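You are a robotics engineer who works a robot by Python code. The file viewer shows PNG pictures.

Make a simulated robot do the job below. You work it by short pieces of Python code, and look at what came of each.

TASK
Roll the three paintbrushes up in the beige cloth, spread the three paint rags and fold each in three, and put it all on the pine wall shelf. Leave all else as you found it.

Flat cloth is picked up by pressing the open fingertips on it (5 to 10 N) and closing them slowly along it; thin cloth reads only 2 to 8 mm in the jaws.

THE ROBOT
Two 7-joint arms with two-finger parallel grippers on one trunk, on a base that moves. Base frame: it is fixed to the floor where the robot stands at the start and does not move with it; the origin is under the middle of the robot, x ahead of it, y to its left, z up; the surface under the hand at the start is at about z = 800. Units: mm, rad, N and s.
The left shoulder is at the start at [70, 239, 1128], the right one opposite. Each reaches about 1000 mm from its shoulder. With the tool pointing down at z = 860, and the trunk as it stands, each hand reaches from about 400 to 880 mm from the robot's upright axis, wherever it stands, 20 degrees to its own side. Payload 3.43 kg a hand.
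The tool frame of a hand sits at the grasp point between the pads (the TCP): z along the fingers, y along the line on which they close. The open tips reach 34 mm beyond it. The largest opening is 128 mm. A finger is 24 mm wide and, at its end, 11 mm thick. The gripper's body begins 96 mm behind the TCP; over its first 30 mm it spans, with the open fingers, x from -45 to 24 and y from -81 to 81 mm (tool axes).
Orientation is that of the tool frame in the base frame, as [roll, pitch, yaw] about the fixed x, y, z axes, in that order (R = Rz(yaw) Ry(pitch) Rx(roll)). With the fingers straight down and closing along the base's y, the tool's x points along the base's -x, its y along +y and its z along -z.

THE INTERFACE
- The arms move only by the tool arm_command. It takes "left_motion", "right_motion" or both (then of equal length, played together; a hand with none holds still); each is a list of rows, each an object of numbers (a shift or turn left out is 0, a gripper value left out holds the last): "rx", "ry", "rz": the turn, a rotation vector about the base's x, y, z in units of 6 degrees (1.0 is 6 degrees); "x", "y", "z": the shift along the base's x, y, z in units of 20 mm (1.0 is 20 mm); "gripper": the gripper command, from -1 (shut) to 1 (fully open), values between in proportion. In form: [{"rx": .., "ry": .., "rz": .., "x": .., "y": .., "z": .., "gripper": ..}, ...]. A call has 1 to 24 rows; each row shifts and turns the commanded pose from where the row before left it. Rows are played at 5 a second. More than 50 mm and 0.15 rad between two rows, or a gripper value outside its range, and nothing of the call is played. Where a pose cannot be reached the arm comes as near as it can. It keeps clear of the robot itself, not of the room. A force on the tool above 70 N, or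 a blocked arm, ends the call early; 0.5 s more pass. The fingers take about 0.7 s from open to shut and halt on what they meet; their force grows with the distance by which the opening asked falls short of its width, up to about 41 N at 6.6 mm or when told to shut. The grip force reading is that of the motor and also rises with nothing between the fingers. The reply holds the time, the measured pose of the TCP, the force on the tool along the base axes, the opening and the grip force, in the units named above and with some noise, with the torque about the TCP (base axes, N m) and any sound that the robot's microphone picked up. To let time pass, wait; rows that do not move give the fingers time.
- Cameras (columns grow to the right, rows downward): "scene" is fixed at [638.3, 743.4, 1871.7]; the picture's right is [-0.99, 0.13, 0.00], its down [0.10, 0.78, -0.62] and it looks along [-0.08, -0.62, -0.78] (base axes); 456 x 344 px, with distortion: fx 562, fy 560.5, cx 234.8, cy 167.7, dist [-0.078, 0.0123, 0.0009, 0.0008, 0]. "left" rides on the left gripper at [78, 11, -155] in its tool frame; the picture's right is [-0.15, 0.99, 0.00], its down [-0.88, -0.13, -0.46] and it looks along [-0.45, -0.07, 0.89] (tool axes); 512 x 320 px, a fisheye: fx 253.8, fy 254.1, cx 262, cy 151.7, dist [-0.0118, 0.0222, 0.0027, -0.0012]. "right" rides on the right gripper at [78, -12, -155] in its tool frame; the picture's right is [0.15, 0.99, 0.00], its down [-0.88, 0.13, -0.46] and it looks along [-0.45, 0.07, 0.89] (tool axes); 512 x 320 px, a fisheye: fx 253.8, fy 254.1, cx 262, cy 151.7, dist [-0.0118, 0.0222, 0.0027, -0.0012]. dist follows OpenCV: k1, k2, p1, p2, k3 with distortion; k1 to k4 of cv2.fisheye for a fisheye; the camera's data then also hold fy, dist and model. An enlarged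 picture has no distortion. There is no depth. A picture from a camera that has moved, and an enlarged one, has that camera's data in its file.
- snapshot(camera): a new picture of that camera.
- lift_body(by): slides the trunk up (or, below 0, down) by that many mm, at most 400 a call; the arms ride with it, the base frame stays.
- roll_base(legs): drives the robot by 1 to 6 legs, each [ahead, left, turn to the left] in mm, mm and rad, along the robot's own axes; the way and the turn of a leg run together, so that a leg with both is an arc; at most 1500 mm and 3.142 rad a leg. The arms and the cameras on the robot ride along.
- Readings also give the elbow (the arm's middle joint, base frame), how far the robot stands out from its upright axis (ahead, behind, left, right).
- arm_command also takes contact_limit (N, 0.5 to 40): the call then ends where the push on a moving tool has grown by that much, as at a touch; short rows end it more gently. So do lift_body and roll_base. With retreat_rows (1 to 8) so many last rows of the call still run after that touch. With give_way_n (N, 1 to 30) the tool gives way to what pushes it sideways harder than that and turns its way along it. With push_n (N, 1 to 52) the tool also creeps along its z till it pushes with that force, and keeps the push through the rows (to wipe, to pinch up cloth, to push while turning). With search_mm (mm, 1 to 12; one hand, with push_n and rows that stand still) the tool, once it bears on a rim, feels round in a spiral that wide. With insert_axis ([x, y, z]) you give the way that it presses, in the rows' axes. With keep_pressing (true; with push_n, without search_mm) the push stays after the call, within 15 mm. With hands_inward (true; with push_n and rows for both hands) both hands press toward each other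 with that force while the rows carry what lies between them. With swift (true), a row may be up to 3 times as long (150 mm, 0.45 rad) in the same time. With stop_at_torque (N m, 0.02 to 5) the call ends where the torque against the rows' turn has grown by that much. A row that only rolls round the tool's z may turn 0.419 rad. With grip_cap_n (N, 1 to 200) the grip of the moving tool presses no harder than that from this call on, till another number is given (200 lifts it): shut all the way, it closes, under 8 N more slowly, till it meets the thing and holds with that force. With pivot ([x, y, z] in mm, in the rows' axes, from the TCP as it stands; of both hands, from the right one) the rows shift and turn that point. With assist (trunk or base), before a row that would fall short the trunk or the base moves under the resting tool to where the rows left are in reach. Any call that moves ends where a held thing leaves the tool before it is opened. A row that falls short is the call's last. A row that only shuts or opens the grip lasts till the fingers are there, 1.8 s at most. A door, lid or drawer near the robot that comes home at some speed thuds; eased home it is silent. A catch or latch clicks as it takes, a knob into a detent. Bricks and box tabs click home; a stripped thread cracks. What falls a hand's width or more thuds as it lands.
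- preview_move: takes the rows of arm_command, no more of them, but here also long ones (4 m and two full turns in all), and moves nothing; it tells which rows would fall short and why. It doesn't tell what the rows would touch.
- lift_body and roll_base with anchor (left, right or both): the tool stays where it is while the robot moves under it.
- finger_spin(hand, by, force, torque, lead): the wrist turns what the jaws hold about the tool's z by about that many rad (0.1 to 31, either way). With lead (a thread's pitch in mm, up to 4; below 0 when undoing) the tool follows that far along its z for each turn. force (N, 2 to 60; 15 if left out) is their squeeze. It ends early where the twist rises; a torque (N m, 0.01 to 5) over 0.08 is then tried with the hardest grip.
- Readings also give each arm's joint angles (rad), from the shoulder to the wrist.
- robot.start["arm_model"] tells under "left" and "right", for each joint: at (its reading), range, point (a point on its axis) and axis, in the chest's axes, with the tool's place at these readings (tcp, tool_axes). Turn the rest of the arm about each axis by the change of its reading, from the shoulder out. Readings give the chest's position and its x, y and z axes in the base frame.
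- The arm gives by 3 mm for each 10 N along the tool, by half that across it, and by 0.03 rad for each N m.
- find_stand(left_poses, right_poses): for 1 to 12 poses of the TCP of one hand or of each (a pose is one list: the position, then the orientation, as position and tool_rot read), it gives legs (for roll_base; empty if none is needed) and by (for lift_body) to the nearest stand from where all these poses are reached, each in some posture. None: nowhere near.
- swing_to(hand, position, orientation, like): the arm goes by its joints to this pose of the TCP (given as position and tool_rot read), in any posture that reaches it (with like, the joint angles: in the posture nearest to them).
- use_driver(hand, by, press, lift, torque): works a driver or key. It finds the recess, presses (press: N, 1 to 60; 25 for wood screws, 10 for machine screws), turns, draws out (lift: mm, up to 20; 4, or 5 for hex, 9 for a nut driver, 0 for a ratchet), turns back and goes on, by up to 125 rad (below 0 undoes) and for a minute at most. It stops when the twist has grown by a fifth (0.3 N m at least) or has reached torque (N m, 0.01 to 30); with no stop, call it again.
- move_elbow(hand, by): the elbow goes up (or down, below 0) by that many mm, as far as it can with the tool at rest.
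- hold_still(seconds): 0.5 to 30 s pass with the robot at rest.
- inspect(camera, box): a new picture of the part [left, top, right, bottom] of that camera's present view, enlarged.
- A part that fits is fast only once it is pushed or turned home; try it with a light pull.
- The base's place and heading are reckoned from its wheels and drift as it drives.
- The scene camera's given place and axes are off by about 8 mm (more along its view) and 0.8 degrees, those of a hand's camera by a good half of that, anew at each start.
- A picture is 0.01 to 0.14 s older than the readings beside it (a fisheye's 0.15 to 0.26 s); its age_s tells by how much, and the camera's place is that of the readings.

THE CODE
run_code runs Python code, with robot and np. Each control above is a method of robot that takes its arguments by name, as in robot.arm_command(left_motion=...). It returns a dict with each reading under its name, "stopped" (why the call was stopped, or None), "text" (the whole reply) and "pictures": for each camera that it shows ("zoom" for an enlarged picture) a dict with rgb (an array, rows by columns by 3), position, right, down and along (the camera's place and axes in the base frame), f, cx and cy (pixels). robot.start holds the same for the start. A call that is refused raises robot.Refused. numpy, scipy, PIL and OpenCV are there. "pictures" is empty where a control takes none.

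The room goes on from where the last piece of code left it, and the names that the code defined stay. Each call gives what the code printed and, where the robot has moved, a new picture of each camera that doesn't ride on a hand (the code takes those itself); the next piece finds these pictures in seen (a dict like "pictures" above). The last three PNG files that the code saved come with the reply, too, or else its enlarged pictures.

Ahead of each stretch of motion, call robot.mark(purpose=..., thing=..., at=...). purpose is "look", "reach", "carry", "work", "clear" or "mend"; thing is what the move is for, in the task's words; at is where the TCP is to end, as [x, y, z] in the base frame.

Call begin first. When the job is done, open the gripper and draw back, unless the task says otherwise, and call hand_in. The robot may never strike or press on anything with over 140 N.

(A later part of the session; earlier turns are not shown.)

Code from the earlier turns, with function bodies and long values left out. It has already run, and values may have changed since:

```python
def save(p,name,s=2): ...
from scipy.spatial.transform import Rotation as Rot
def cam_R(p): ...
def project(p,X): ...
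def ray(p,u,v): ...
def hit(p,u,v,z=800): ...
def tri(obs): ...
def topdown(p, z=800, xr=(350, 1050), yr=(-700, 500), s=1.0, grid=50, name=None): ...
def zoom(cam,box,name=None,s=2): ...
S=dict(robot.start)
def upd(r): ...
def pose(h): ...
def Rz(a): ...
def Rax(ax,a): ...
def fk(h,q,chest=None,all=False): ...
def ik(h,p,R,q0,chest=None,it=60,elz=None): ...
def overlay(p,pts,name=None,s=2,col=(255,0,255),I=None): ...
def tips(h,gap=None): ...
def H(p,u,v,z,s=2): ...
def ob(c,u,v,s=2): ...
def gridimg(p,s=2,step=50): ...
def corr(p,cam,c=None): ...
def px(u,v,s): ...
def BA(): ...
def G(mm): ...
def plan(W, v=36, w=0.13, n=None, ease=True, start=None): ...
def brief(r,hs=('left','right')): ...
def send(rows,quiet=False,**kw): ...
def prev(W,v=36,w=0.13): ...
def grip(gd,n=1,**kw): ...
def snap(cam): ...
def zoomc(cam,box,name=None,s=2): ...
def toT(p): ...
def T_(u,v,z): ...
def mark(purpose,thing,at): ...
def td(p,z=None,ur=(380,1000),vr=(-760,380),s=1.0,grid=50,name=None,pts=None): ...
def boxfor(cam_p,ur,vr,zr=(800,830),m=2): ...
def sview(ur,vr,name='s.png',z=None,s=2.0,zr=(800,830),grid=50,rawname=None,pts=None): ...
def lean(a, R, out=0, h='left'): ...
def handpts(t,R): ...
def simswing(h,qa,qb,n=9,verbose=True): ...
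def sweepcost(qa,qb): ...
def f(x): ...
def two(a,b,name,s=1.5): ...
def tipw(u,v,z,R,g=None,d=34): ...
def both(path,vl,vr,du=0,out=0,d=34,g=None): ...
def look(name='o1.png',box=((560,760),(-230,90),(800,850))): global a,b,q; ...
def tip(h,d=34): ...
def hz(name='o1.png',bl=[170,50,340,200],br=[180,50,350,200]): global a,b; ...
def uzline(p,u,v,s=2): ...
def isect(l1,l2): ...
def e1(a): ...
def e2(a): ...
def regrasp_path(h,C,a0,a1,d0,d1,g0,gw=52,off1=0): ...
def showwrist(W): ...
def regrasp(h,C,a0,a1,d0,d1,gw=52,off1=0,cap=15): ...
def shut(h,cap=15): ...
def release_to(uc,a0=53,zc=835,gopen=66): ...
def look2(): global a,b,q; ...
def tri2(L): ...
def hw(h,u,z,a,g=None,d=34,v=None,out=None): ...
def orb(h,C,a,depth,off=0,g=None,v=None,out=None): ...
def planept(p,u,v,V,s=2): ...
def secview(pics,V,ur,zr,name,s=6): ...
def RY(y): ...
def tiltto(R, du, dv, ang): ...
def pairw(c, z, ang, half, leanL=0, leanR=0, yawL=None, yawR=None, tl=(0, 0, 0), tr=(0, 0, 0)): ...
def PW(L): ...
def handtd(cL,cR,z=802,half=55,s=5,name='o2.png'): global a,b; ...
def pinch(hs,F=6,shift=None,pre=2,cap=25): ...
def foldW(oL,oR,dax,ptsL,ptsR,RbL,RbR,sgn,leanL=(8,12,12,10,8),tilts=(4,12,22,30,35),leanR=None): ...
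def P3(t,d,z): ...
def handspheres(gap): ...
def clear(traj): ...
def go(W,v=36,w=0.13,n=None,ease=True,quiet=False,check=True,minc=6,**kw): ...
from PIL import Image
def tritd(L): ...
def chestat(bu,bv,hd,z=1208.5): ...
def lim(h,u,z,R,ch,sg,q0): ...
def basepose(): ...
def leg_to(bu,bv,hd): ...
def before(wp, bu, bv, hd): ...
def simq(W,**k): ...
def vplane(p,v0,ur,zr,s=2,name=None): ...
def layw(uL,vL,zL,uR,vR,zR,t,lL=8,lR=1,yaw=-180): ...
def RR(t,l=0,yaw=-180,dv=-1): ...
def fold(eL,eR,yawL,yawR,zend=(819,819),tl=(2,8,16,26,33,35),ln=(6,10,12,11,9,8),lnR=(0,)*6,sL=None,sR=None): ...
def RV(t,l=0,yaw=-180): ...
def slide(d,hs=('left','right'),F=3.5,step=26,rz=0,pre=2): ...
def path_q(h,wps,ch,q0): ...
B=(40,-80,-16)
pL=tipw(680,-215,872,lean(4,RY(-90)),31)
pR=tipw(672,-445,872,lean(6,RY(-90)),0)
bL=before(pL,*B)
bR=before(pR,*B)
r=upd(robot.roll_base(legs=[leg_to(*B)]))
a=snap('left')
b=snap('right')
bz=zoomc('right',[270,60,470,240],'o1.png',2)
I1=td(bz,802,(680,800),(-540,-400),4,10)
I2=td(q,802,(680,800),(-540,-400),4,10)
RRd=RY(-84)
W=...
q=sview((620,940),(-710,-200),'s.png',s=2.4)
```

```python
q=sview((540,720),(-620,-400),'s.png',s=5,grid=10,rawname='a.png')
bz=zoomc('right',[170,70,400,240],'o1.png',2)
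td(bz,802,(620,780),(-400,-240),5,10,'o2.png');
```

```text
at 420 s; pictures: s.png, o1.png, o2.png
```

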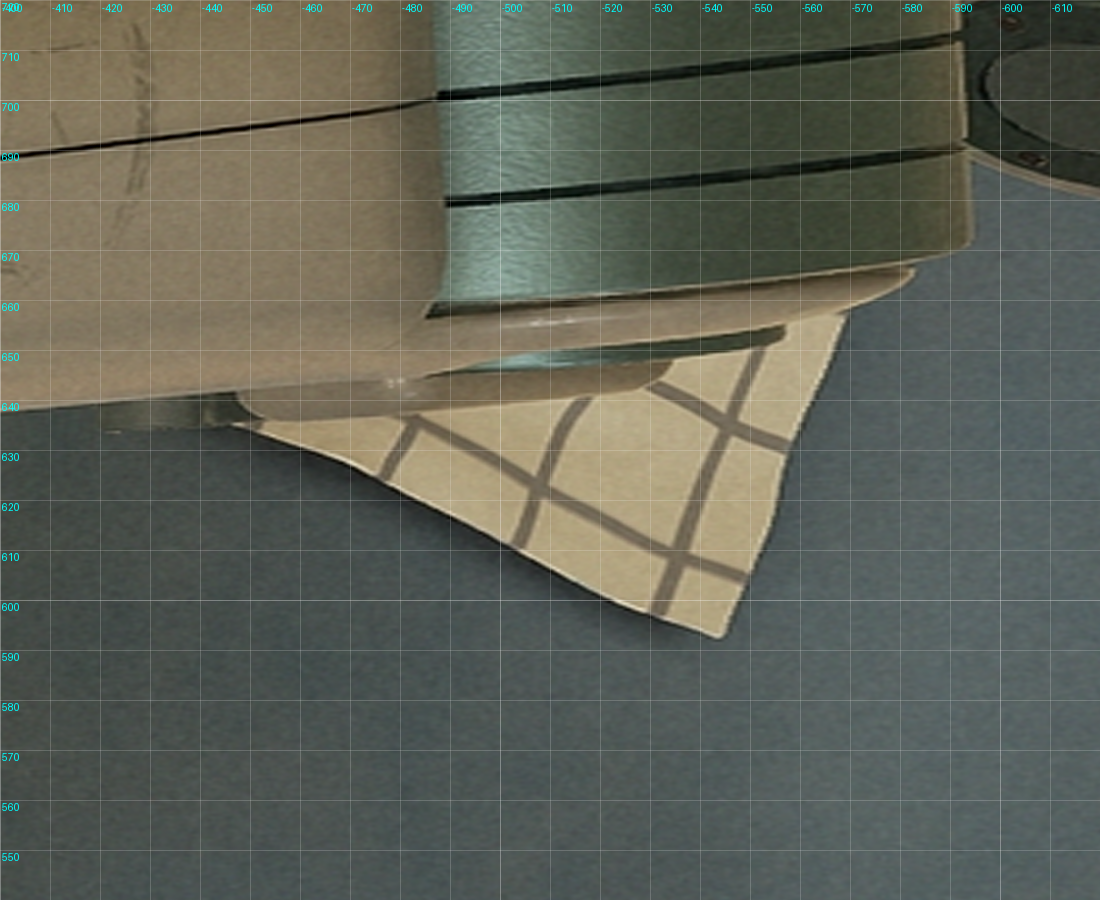

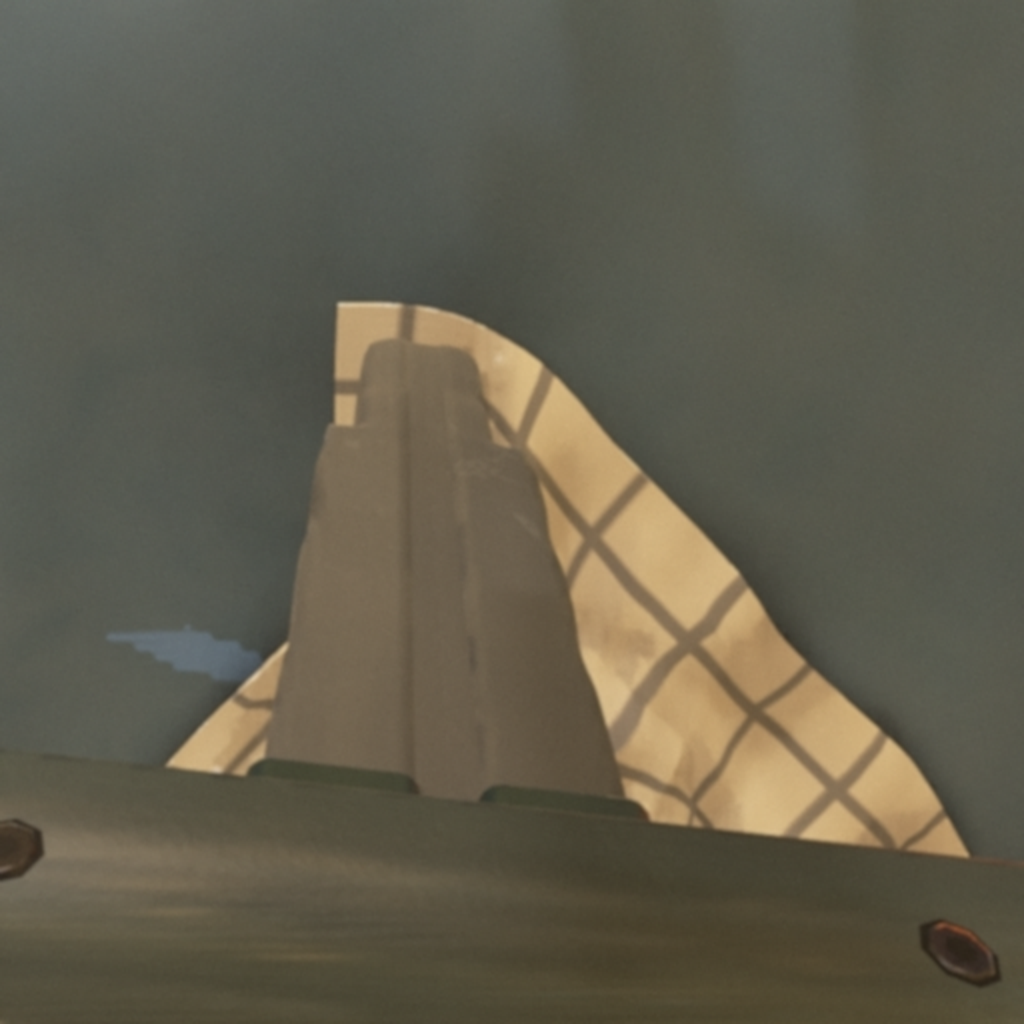

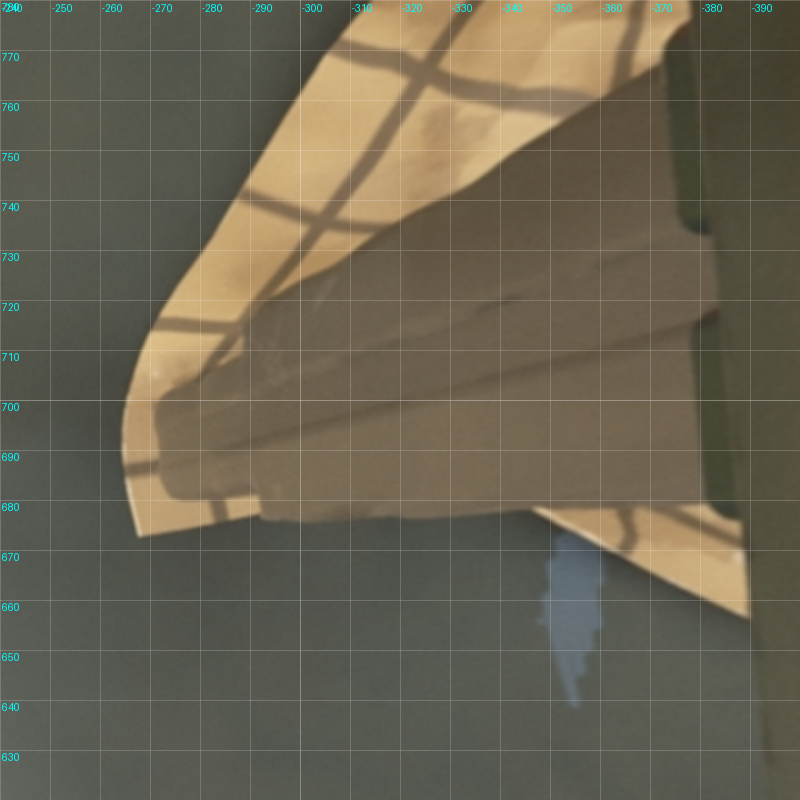

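```python
print(S['stands out'],S['right_elbow'],S['robot x, y, heading'])
x,y,h=S['robot x, y, heading']; print(Rot.from_euler('z',-h).apply(np.array(S['right_elbow'])-[x,y,0]))
q0=np.array(S['right_joint angles'])
for (u,v) in ((610,-350),(580,-345),(705,-430)):
    for elz in (None,1260,1320):
        Rq=RY(-112) if u<700 else RY(0)
        q=q0.copy()
        for R_ in (RY(-84),RY(-45) if u>700 else Rq,Rq):
            q,e,er,pts=ik('right',tipw(u,v,802,R_)[0],R_,q,elz=elz,it=150)
        print((u,v),elz,round(e,1),toT(pts[3]).round(),q.round(2))
```

```text
[750.0, 300.0, 530.0, 370.0] [384.0, -535.0, 1182.0] [38.5, -79.2, -0.396]
[ 494.58 -287.26 1182.  ]
(610, -350) None 0.0 [ 393. -578. 1197.] [ 1.55  0.42 -1.94  1.61 -1.6   1.19 -0.27]
(610, -350) 1260 0.0 [ 411. -548. 1260.] [ 1.73  0.33 -2.23  1.61 -1.41  0.96 -0.29]
(610, -350) 1320 0.0 [ 429. -491. 1320.] [ 1.88  0.17 -2.53  1.61 -1.13  0.7  -0.4 ]
(580, -345) None 0.0 [ 385. -590. 1199.] [ 1.56  0.45 -1.95  1.72 -1.64  1.19 -0.19]
(580, -345) 1260 0.0 [ 402. -562. 1260.] [ 1.73  0.37 -2.21  1.72 -1.49  0.97 -0.19]
(580, -345) 1320 0.0 [ 420. -510. 1320.] [ 1.88  0.22 -2.49  1.72 -1.28  0.72 -0.25]
(705, -430) None 0.0 [ 407. -554. 1174.] [ 1.49  0.35 -1.85  1.13 -1.5   1.26 -2.64]
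(705, -430) 1260 0.0 [ 434. -505. 1260.] [ 1.74  0.2  -2.45  1.13 -0.96  0.92 -2.78]
(705, -430) 1320 163.2 [ 446. -440. 1322.] [ 1.89  0.04 -2.55  1.19 -0.44  0.76 -2.98]
at 420 s; pictures: none, as the robot has not moved
```

```python
t=tip('right')
W={'right':[tipw(t[0]+2,t[1]+30,t[2]-0.6,RRd,0),tipw(t[0]+2,t[1]+178,t[2]-0.8,RRd,0)],
   'left':[tipw(670,-55,868,lean(3,RY(-90)),31),tipw(668,85,866,lean(3,RY(-90)),31)]}
mark('work','white paint rag',W['right'][-1][0])
go(W,v=24)
q=sview((500,920),(-620,-60),'s.png',s=2.2,rawname='a.png')
bz=zoomc('right',[170,70,400,240]); td(bz,802,(620,780),(-220,-60),5,10,'o2.png');
```

```text
clearance {'hands': (32, 10), 'shelf': (73, 4), 'table': (128, 1), 'wall': (369, 0)}
t 422.5 stopped: None
  right uvz [ 693.8 -105.2  835.2] zaxisT [-0. -0. -1.] F [0.5, -1.0, 5.8] gap 0.0 30.9 q [1.48, -0.16, -1.86, 1.05, -1.52, 1.28, -0.74] elb [ 472. -346. 1167.]
  left uvz [665.9  85.1 899.7] zaxisT [ 0.05  0.01 -1.  ] F [-0.5, 0.2, 0.4] gap 31.2 0.0 q [1.15, 0.98, -1.22, 1.98, 1.31, -1.65, -0.34] elb [ 509.  390. 1116.]
   left joints allow a turn about the tool's z of: [2.618, -3.491] | right joints allow a turn about the tool's z of: [3.665, -2.094]
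at 423 s; pictures: scene, a.png, s.png, o2.png
```

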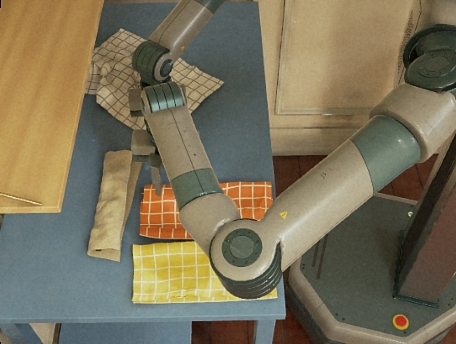

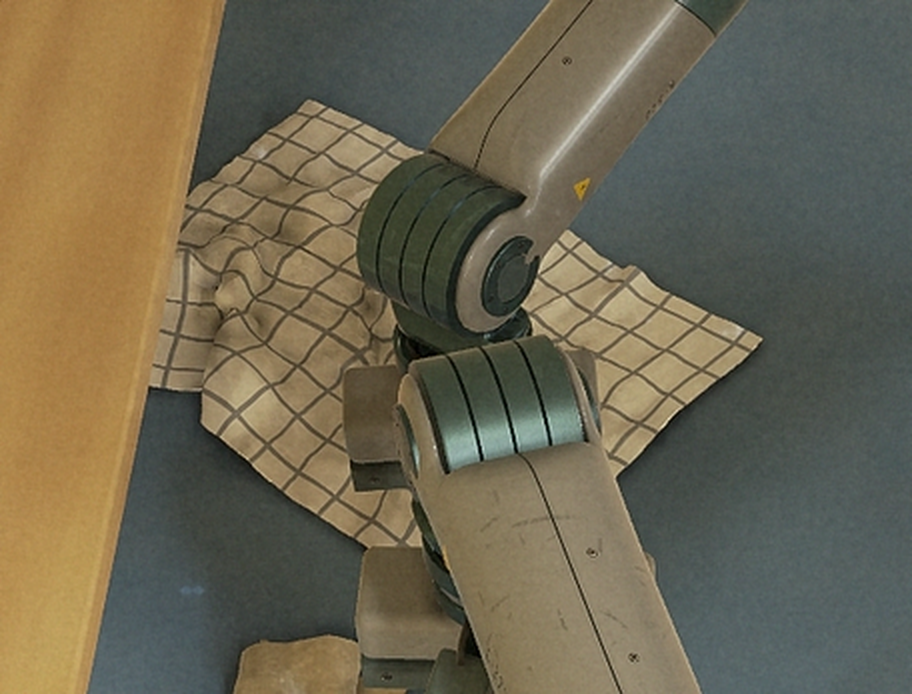

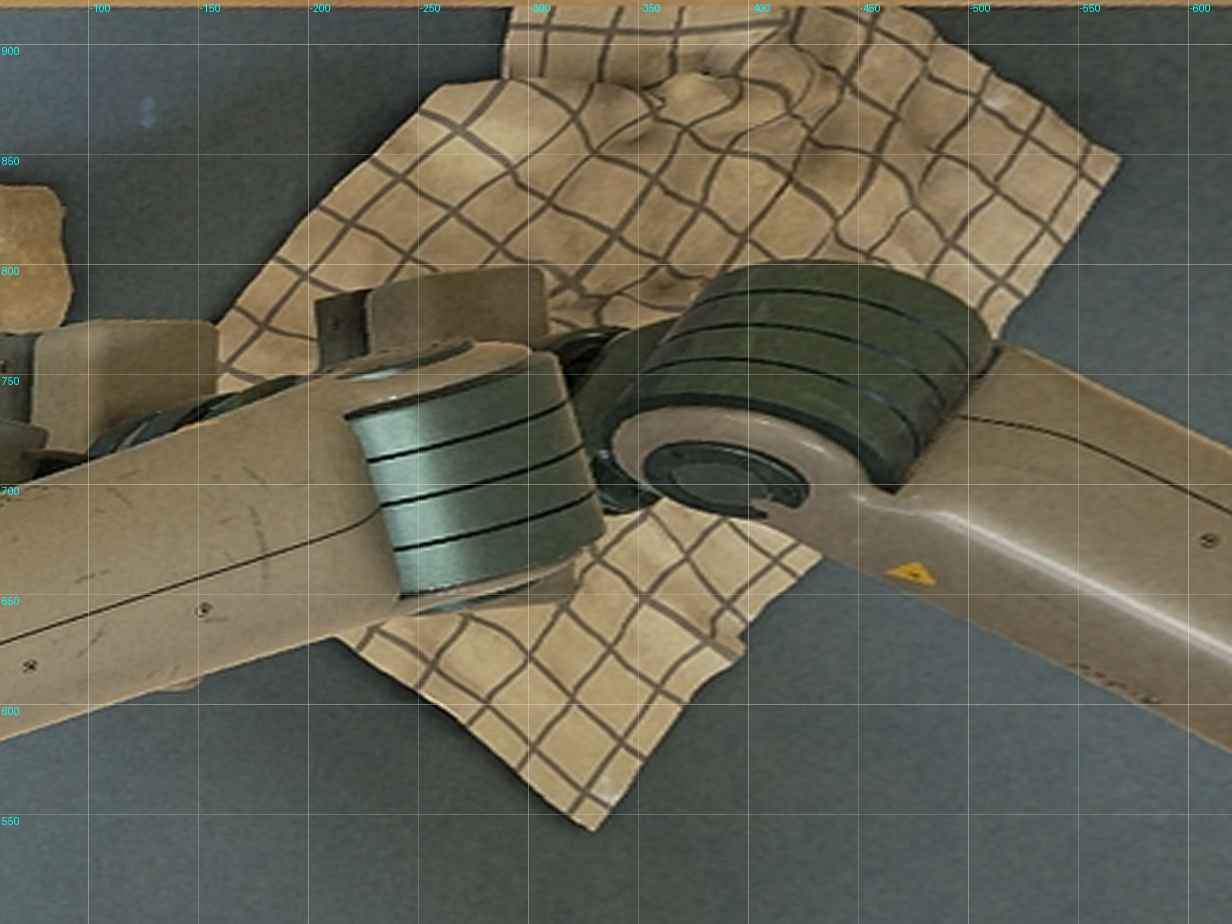

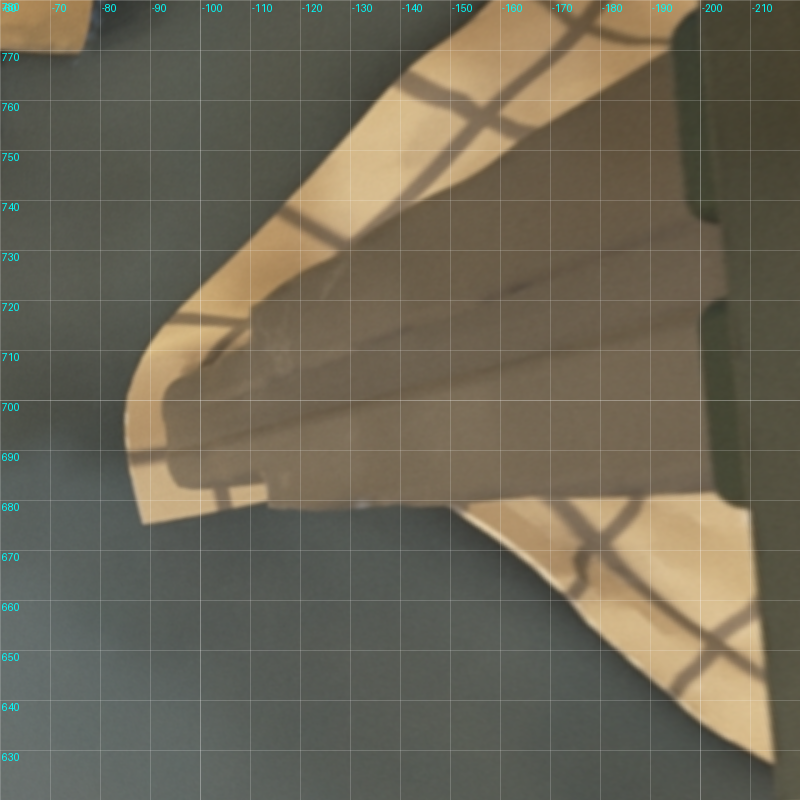

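```python
W={'right':[tipw(694,-108,830,RY(-86),4),tipw(660,-190,850,RY(-102),20),tipw(585,-300,845,RY(-124),31),tipw(565,-323,828,RY(-129),31)],
   'left':[tipw(668,84,864,lean(3,RY(-90)),31),tipw(672,20,860,lean(2,RY(-92)),31),tipw(684,-80,845,RY(-98),31),tipw(688,-104,828,RY(-100),31)]}
mark('reach','white paint rag',W['right'][-1][0])
go(W,v=26)
handtd((700,-105),(570,-325),half=45,s=6)
hz()
```

```text
clearance {'hands': (30, 1), 'shelf': (69, 2), 'table': (129, 0), 'wall': (307, 13)}
t 425.6 stopped: None
  right uvz [ 564.4 -324.1  859.7] zaxisT [ 0.01  0.   -1.  ] F [0.5, 0.6, 0.5] gap 32.0 0.2 q [1.62, 0.45, -1.94, 1.83, -1.63, 1.22, 0.2] elb [ 385. -590. 1215.]
  left uvz [ 688.7 -104.7  862.3] zaxisT [ 0.  0. -1.] F [0.0, 0.8, 0.8] gap 31.2 0.0 q [1.2, 0.54, -1.3, 1.66, 1.26, -1.67, -0.4] elb [ 579.  217. 1077.]
   left joints allow a turn about the tool's z of: [2.618, -3.491] | right joints allow a turn about the tool's z of: [2.793, -3.142]
at 426 s; pictures: scene, o2.png, o1.png
```

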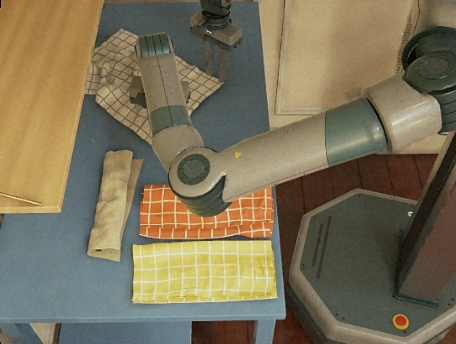

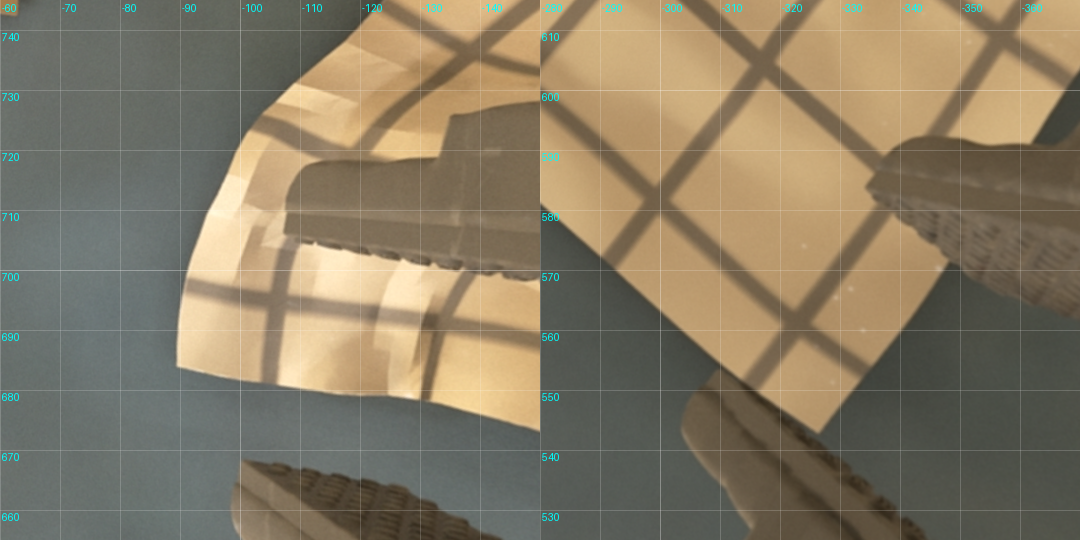

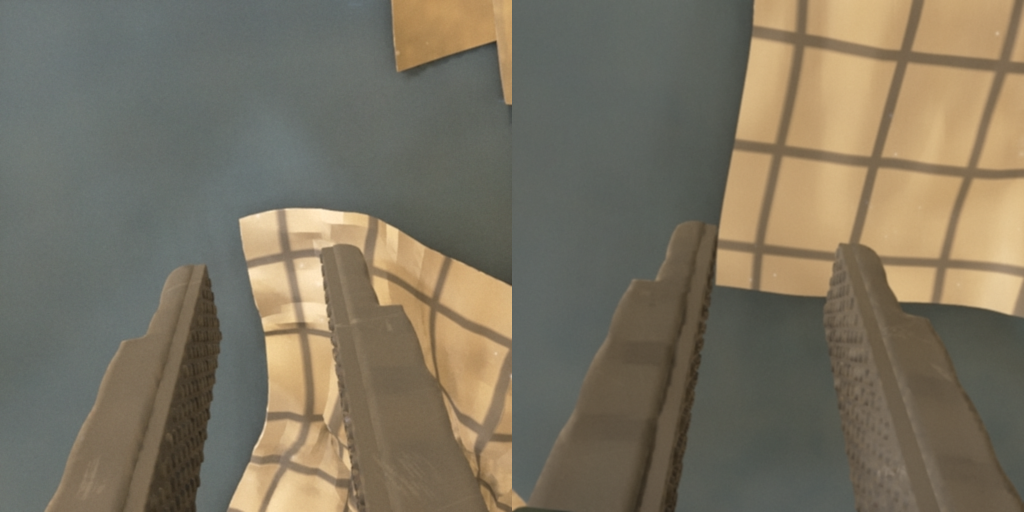

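```python
def RE(yaw,t=0.3):
    # camera-side yaw; lean the wrist by t toward the finger that stands off the edge (the tool's -y side for yaw -90)
    a_=np.radians(yaw+90); return tiltto(RY(yaw),-np.cos(a_),-np.sin(a_),t)
RLp=RE(-98); RRp=RE(-129)
W={'left':[tipw(696,-113,815,RLp,31),tipw(696.3,-114,805,RLp,31)],'right':[tipw(567.6,-320.8,815,RRp,31),tipw(567.8,-320.9,806,RRp,31)]}
mark('reach','white paint rag',W['left'][-1][0])
go(W,v=14,quiet=True)
print(tip('left'),tip('right'))
hz()
```

```text
[ 696.58 -114.18  805.3 ] [ 567.74 -320.76  806.7 ]
at 427 s; pictures: scene, o1.png
```

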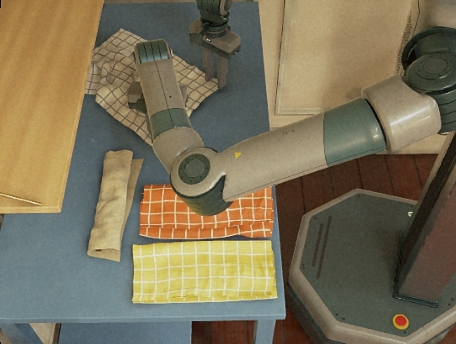

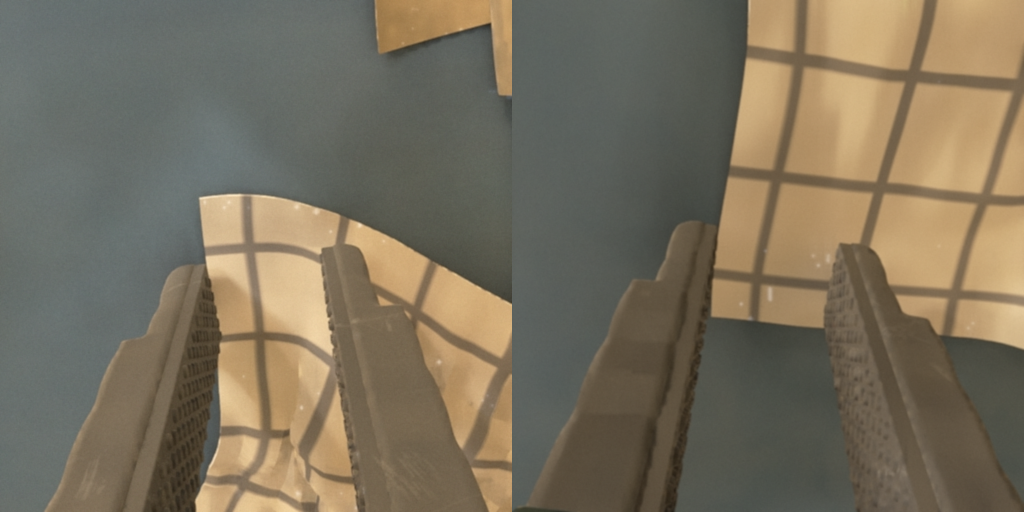

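```python
go({'left':[tipw(696.6,-114.2,802.6,RLp,31)],'right':[tipw(567.8,-320.8,802.6,RRp,31)]},n=1,quiet=True)
r=pinch(['left','right'],F=8,pre=2)
print(tip('left'),tip('right'))
hz()
```

```text
t 431.1 stopped: None
  left uvz [ 695.5 -114.8  836. ] zaxisT [ 0.01 -0.01 -1.  ] F [-0.6, -0.5, 7.8] gap 2.1 25.2 q [1.17, 0.51, -1.3, 1.61, 1.21, -1.63, -0.39] elb [ 577.  206. 1062.]
  right uvz [ 568.  -319.7  835.3] zaxisT [ 0.  0. -1.] F [1.0, 2.1, 7.5] gap 2.3 25.2 q [1.58, 0.42, -1.95, 1.78, -1.66, 1.2, 0.2] elb [ 391. -582. 1198.]
   left joints allow a turn about the tool's z of: [2.618, -3.665] | right joints allow a turn about the tool's z of: [2.793, -3.142]
[ 695.9  -115.02  802.  ] [ 568.1 -319.7  801.3]
at 431 s; pictures: scene, o1.png
```

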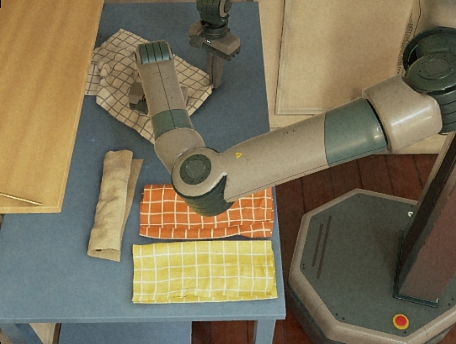

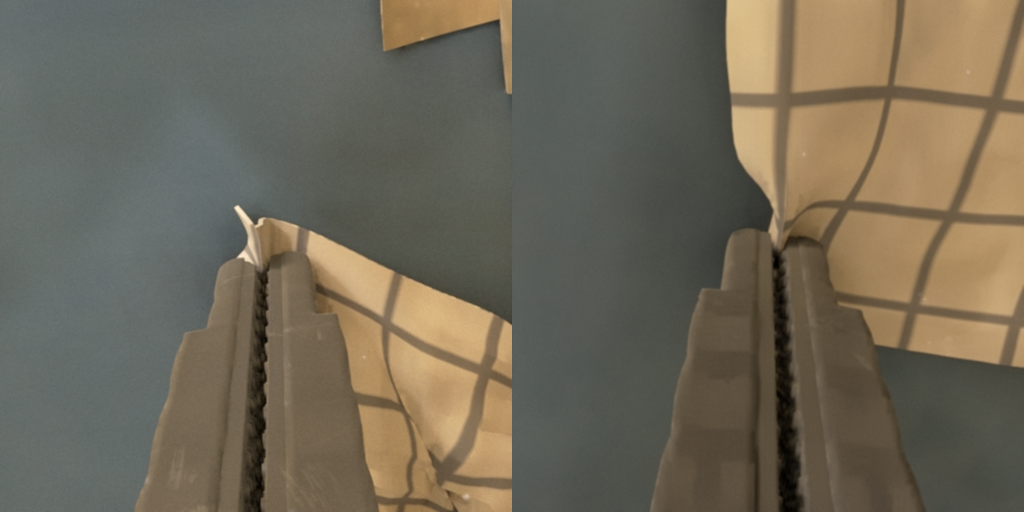

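```python
L=[pairw((628,-218),870,-30,119,yawL=-106,yawR=-124),pairw((615,-215),1000,-5,119),pairw((600,-195),1120,30,119,leanR=3),
   pairw((588,-130),1205,65,120,leanR=7,tl=(0,-1,3),tr=(0,-1,5)),pairw((585,-18),1225,90,120,leanR=8,leanL=2,tl=(0,-1,4),tr=(0,-1,10))]
W=PW(L); simq(W)
try:
    rows,traj=plan(W,49,0.148,ease=False); print(len(rows['left']))
    print(robot.preview_move(left_motion=rows['left'],right_motion=rows['right'])['text'])
except Exception as e: print(e)
```

```text
{'hands': (59, 18), 'shelf': (59, 3), 'table': (129, 0), 'wall': (310, 0)} 22 {'left': {'err': np.float64(0.0), 'elv': (np.float64(198.0), np.float64(265.0)), 'elzmin': np.float64(1061.0), 'q': [2.02, 0.63, -1.2, 2.13, 2.24, -1.95, 1.96]}, 'right': {'err': np.float64(0.0), 'elv': (np.float64(-589.0), np.float64(-287.0)), 'elzmin': np.float64(1196.0), 'q': [2.0, -0.27, -1.43, 0.8, -1.27, 1.64, -2.27]}}
19
every row is in reach
at 431 s; pictures: scene
```

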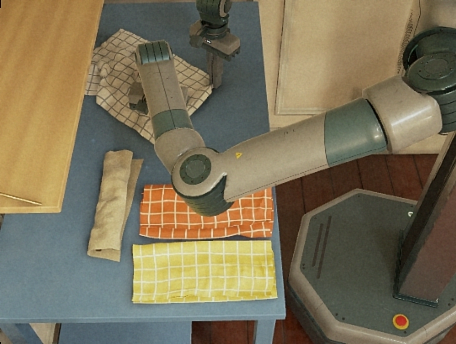

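```python
mark('work','white paint rag',W['right'][-1][0])
go(W,v=30,w=0.115)
print(tip('left'),tip('right'))
q=zoomc('scene',[120,0,310,180],'a.png'); vplane(q,-18,(370,780),(780,1240),2,'s.png')
two(snap('left'),snap('right'),'b.png',1.5)
```

```text
clearance {'hands': (59, 20), 'shelf': (59, 3), 'table': (129, 0), 'wall': (310, 0)}
t 438.1 stopped: None
  left uvz [ 464.4  -19.1 1255.4] zaxisT [ 0.02  0.07 -1.  ] F [0.9, 0.1, 0.7] gap 2.1 25.3 q [2.26, 0.68, -1.5, 2.15, 2.29, -1.75, 1.8] elb [ 507.  293. 1434.]
  right uvz [ 700.7  -23.5 1254.6] zaxisT [ 0.15  0.17 -0.97] F [-0.9, 0.9, 0.3] gap 2.3 24.9 q [2.0, -0.25, -1.42, 0.86, -1.28, 1.63, -2.22] elb [ 437. -297. 1381.]
   left joints allow a turn about the tool's z of: [4.887, -1.745] | right joints allow a turn about the tool's z of: [5.411, -0.698]
[ 465.18  -16.8  1221.48] [ 705.62  -17.6  1221.49]
at 439 s; pictures: scene, a.png, s.png, b.png
```

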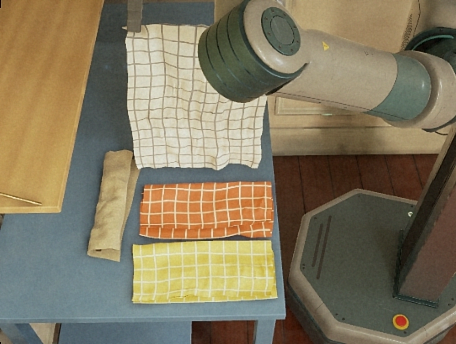

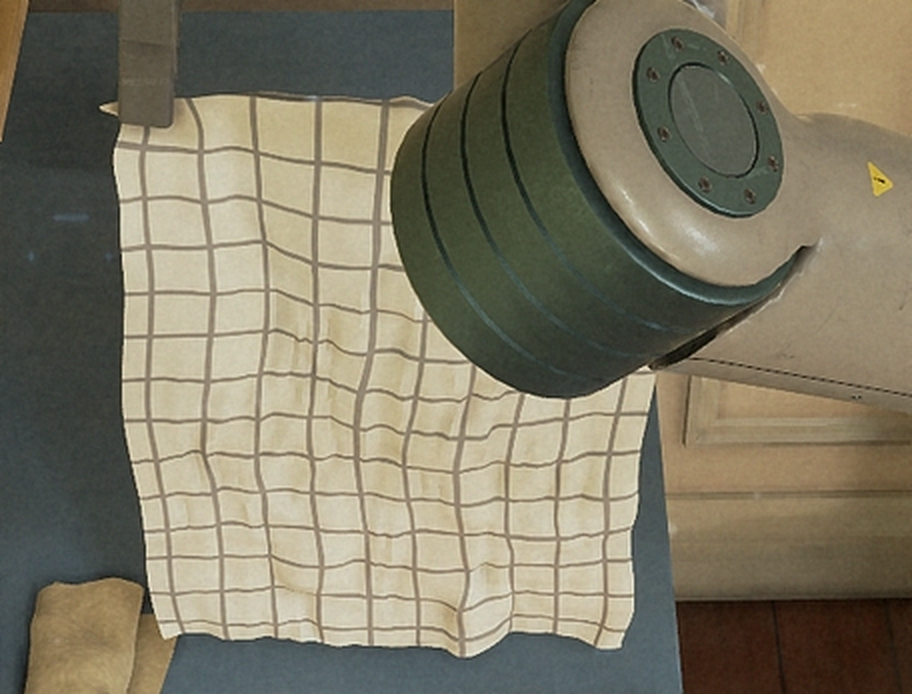

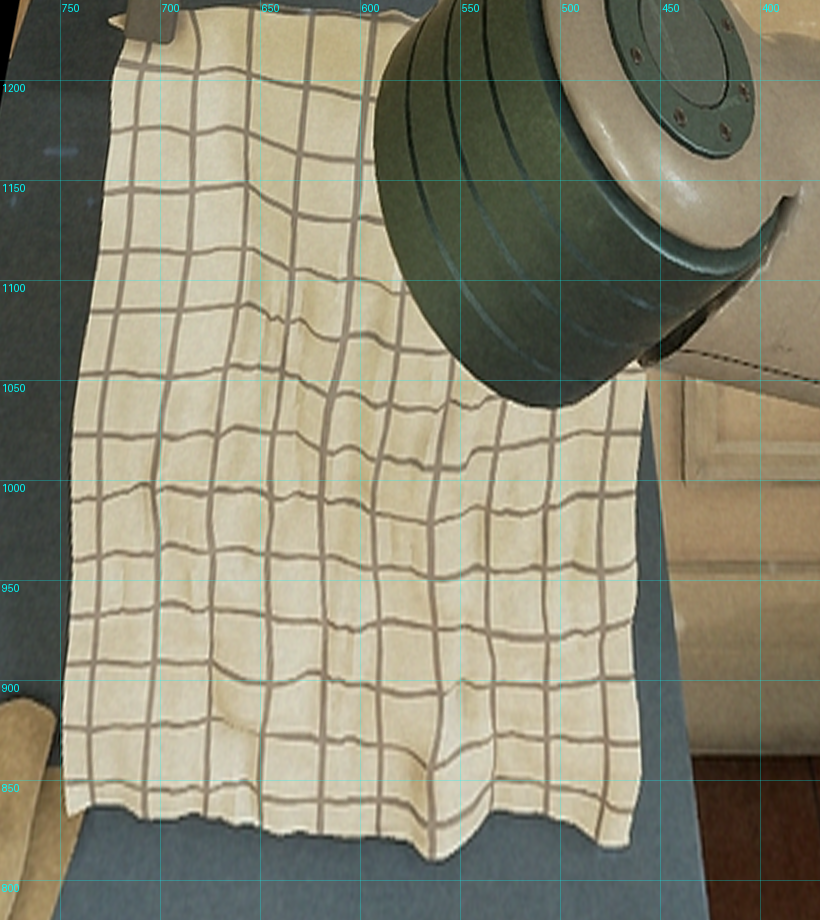

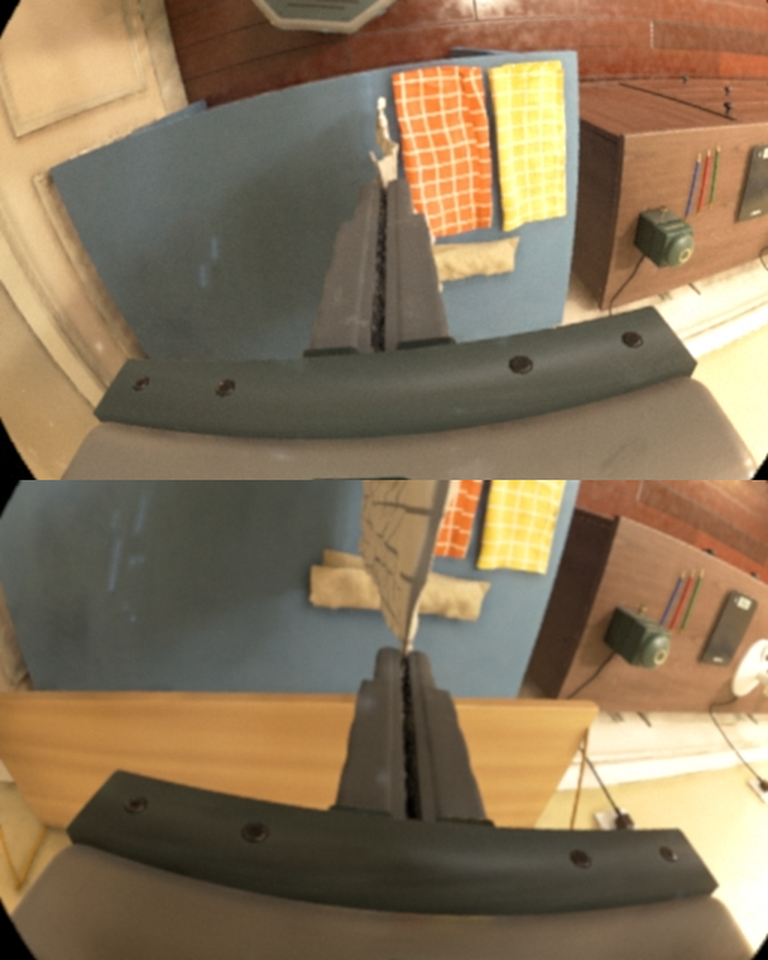

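```python
def layw2(R_,L_,tR,tL,lR=4,lL=0):
    return (tipw(*L_,tiltto(lean(lL,RY(0)),0,-1,tL)),tipw(*R_,tiltto(lean(lR,RY(0)),0,-1,tR)))
L=[layw2((696,-17,1198),(456,-17,1210),10,6,7,2),layw2((697,-45,1160),(457,-45,1173),12,9,6,2),layw2((703,-200,1005),(462,-206,1014),15,14,4,1),
   layw2((706,-340,870),(465,-352,874),13,10,3),layw2((707,-392,824),(466,-406,824),10,6,2),layw2((707,-414,810),(466,-429,809),7,4,2)]
W=PW(L); simq(W)
mark('work','white paint rag',W['right'][-1][0])
go(W,v=28,w=0.11)
q=sview((400,780),(-480,60),'s.png',s=2)
hz(bl=[130,0,400,200],br=[140,0,410,200])
print(tip('left'),tip('right'))
```

```text
{'hands': (60, 1), 'shelf': (70, 18), 'table': (128, 19), 'wall': (186, 19)} 19 {'left': {'err': np.float64(0.0), 'elv': (np.float64(-132.0), np.float64(294.0)), 'elzmin': np.float64(1188.0), 'q': [1.55, -0.32, -1.94, 1.24, 1.69, -1.3, 1.82]}, 'right': {'err': np.float64(0.0), 'elv': (np.float64(-572.0), np.float64(-292.0)), 'elzmin': np.float64(1145.0), 'q': [1.42, 0.41, -1.66, 1.17, -1.54, 1.29, -2.68]}}
clearance {'hands': (59, 1), 'shelf': (70, 22), 'table': (128, 23), 'wall': (186, 23)}
t 444.3 stopped: None
  left uvz [ 464.8 -433.7  842.7] zaxisT [ 0.    0.07 -1.  ] F [1.0, 1.2, 1.0] gap 2.1 25.9 q [1.56, -0.32, -1.94, 1.26, 1.69, -1.29, 1.85] elb [ 515. -133. 1192.]
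  right uvz [ 704.8 -420.6  843.3] zaxisT [ 0.03  0.13 -0.99] F [-0.7, 1.5, 1.0] gap 2.3 24.5 q [1.42, 0.42, -1.65, 1.2, -1.55, 1.3, -2.66] elb [ 387. -578. 1145.]
   left joints allow a turn about the tool's z of: [4.712, -1.222] | right joints allow a turn about the tool's z of: [5.585, -0.175]
[ 464.89 -431.3   808.79] [ 705.87 -416.26  809.59]
at 444 s; pictures: scene, s.png, o1.png
```

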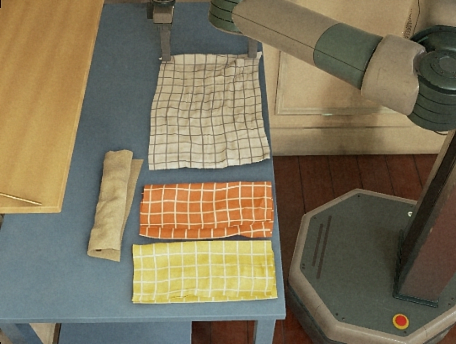

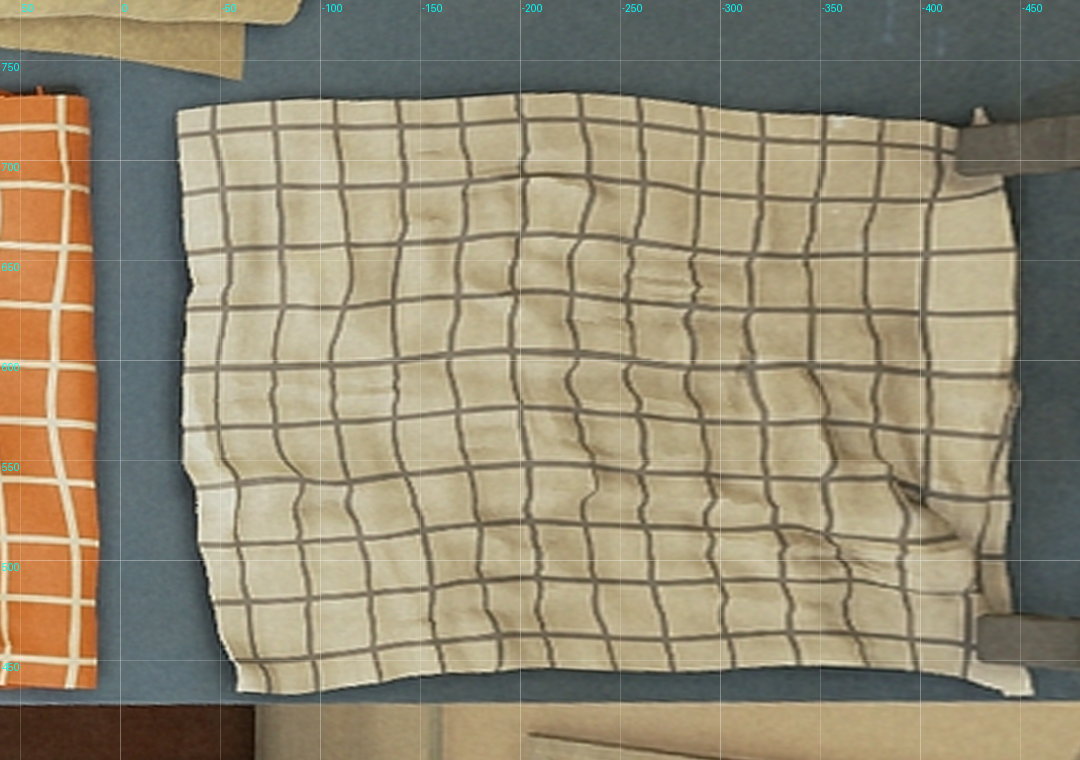

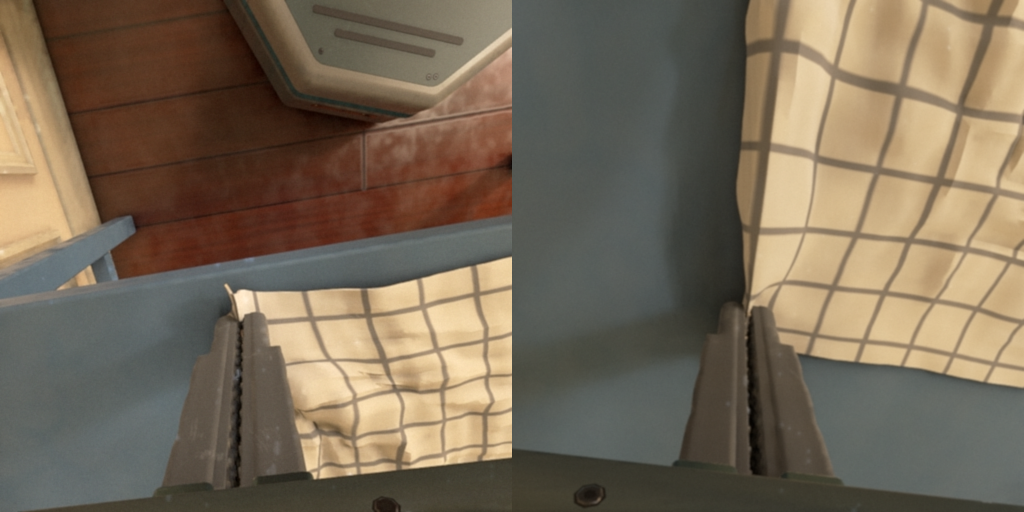

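```python
RLu=RY(0); RRu=lean(1,RY(0))
W={'left':[tipw(465,-430,804,tiltto(RLu,0,-1,1),0),tipw(465,-435,802.6,RLu,14),tipw(465,-442,802.6,RLu,32),tipw(465,-441,826,RLu,32)],
   'right':[tipw(706,-417,804,tiltto(RRu,0,-1,2),0),tipw(706,-423,802.6,RRu,14),tipw(706,-431,802.6,RRu,32),tipw(706,-431,826,RRu,32)]}
mark('clear','white paint rag',W['right'][-1][0])
go(W,v=10,w=0.08,grip_cap_n=200)
handtd((470,-430),(700,-420),half=50,s=5.5)
hz(bl=[150,60,380,230],br=[160,30,390,200])
q=sview((400,780),(-480,60),'s.png',s=2)
print(tip('left'),tip('right'))
```

```text
clearance {'hands': (76, 1), 'shelf': (67, 2), 'table': (127, 0), 'wall': (183, 0)}
t 446.9 stopped: None
  left uvz [ 466.4 -439.7  859.4] zaxisT [ 0. -0. -1.] F [-0.4, 0.2, 1.0] gap 31.7 0.1 q [1.58, -0.28, -1.9, 1.33, 1.65, -1.25, 1.88] elb [ 525. -121. 1201.]
  right uvz [ 705.4 -429.8  860.1] zaxisT [ 0.02 -0.   -1.  ] F [0.9, 1.3, 0.7] gap 31.7 0.1 q [1.47, 0.39, -1.7, 1.21, -1.61, 1.36, -2.59] elb [ 397. -569. 1165.]
   left joints allow a turn about the tool's z of: [4.712, -1.222] | right joints allow a turn about the tool's z of: [5.585, -0.349]
[ 466.51 -439.74  825.4 ] [ 706.02 -429.9   826.11]
at 447 s; pictures: scene, o2.png, o1.png, s.png
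```

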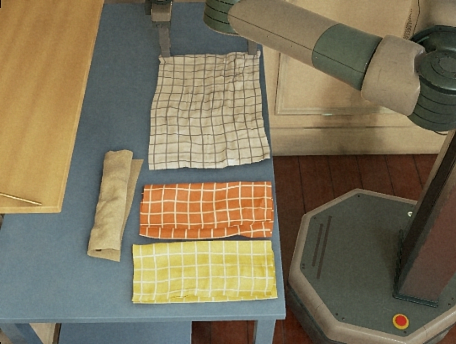

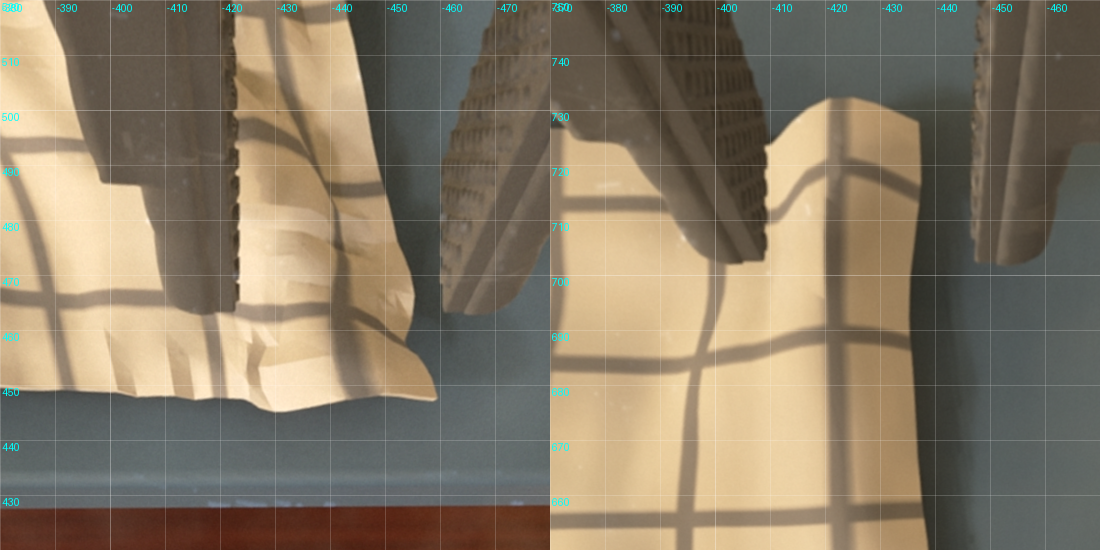

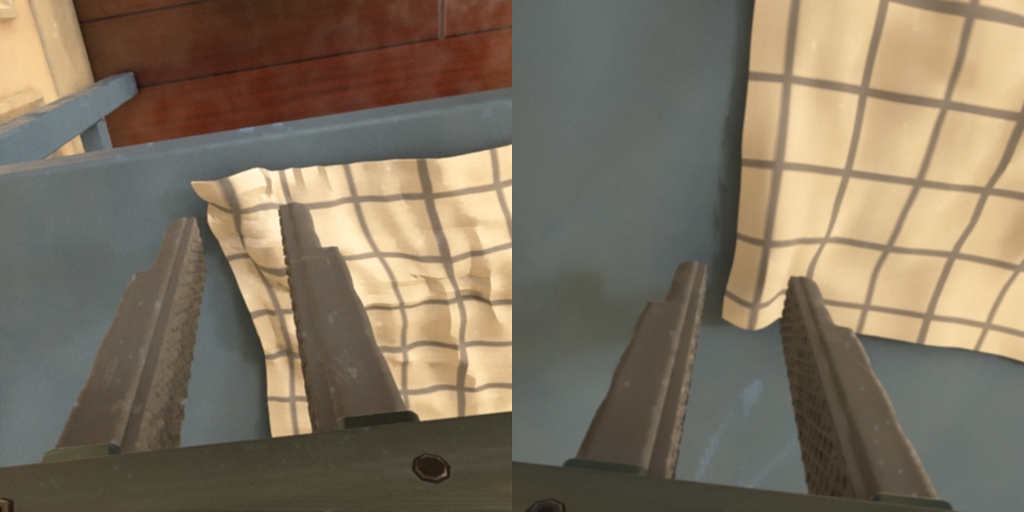

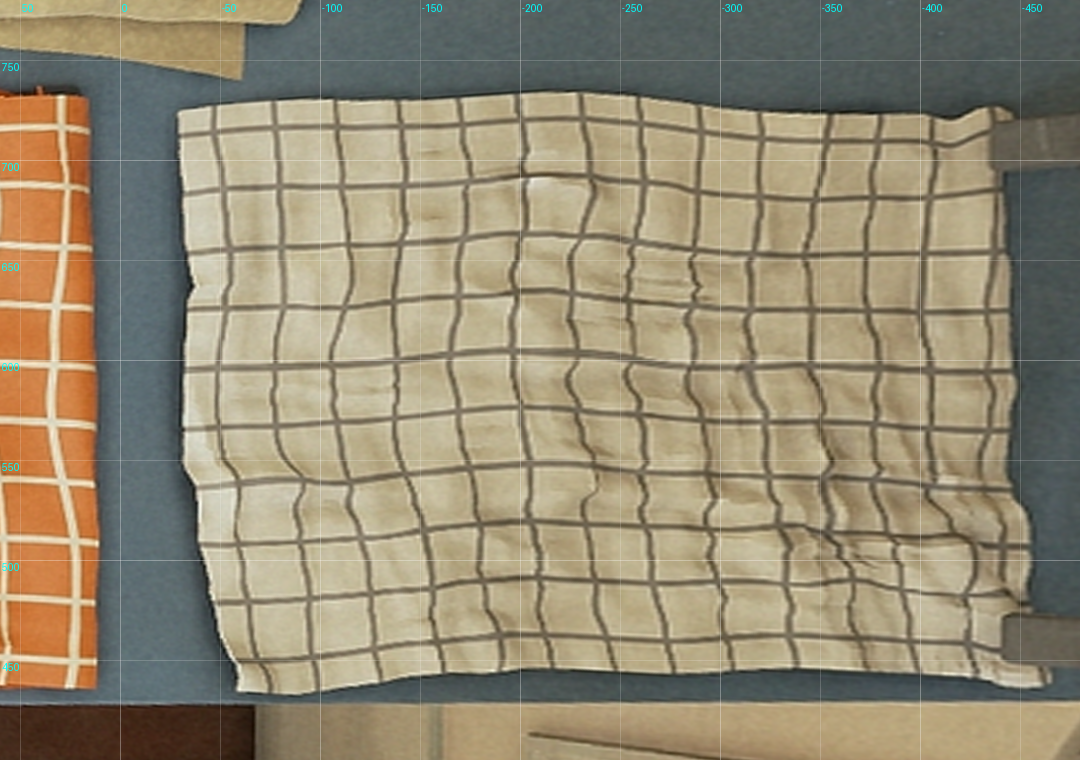

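```python
RLp=RE(7); RRp=RE(0)
W={'left':[tipw(467,-438.5,816,RLp,31),tipw(467,-438.5,804,RLp,31)],'right':[tipw(706,-422,818,RRp,31),tipw(706,-421.5,804,RRp,31)]}
mark('reach','white paint rag',W['right'][-1][0])
go(W,v=12,quiet=True)
hz('o2.png')
r=pinch(['left','right'],F=8,pre=2)
print(tip('left'),tip('right'))
hz()
q=sview((400,780),(-480,60),'s.png',s=2)
```

```text
t 451.4 stopped: None
  left uvz [ 466.5 -438.3  836.2] zaxisT [ 0.    0.01 -1.  ] F [0.7, 1.7, 8.0] gap 2.6 25.4 q [1.54, -0.29, -1.94, 1.29, 1.64, -1.23, 1.98] elb [ 521. -125. 1188.]
  right uvz [ 706.5 -421.4  834.8] zaxisT [ 0.    0.01 -1.  ] F [-0.1, -0.1, 7.5] gap 2.6 22.4 q [1.43, 0.36, -1.71, 1.16, -1.62, 1.34, -2.62] elb [ 402. -557. 1150.]
   left joints allow a turn about the tool's z of: [4.887, -1.047] | right joints allow a turn about the tool's z of: [5.585, -0.349]
[ 466.52 -437.97  802.2 ] [ 706.61 -421.18  800.8 ]
at 451 s; pictures: scene, o2.png, o1.png, s.png
```

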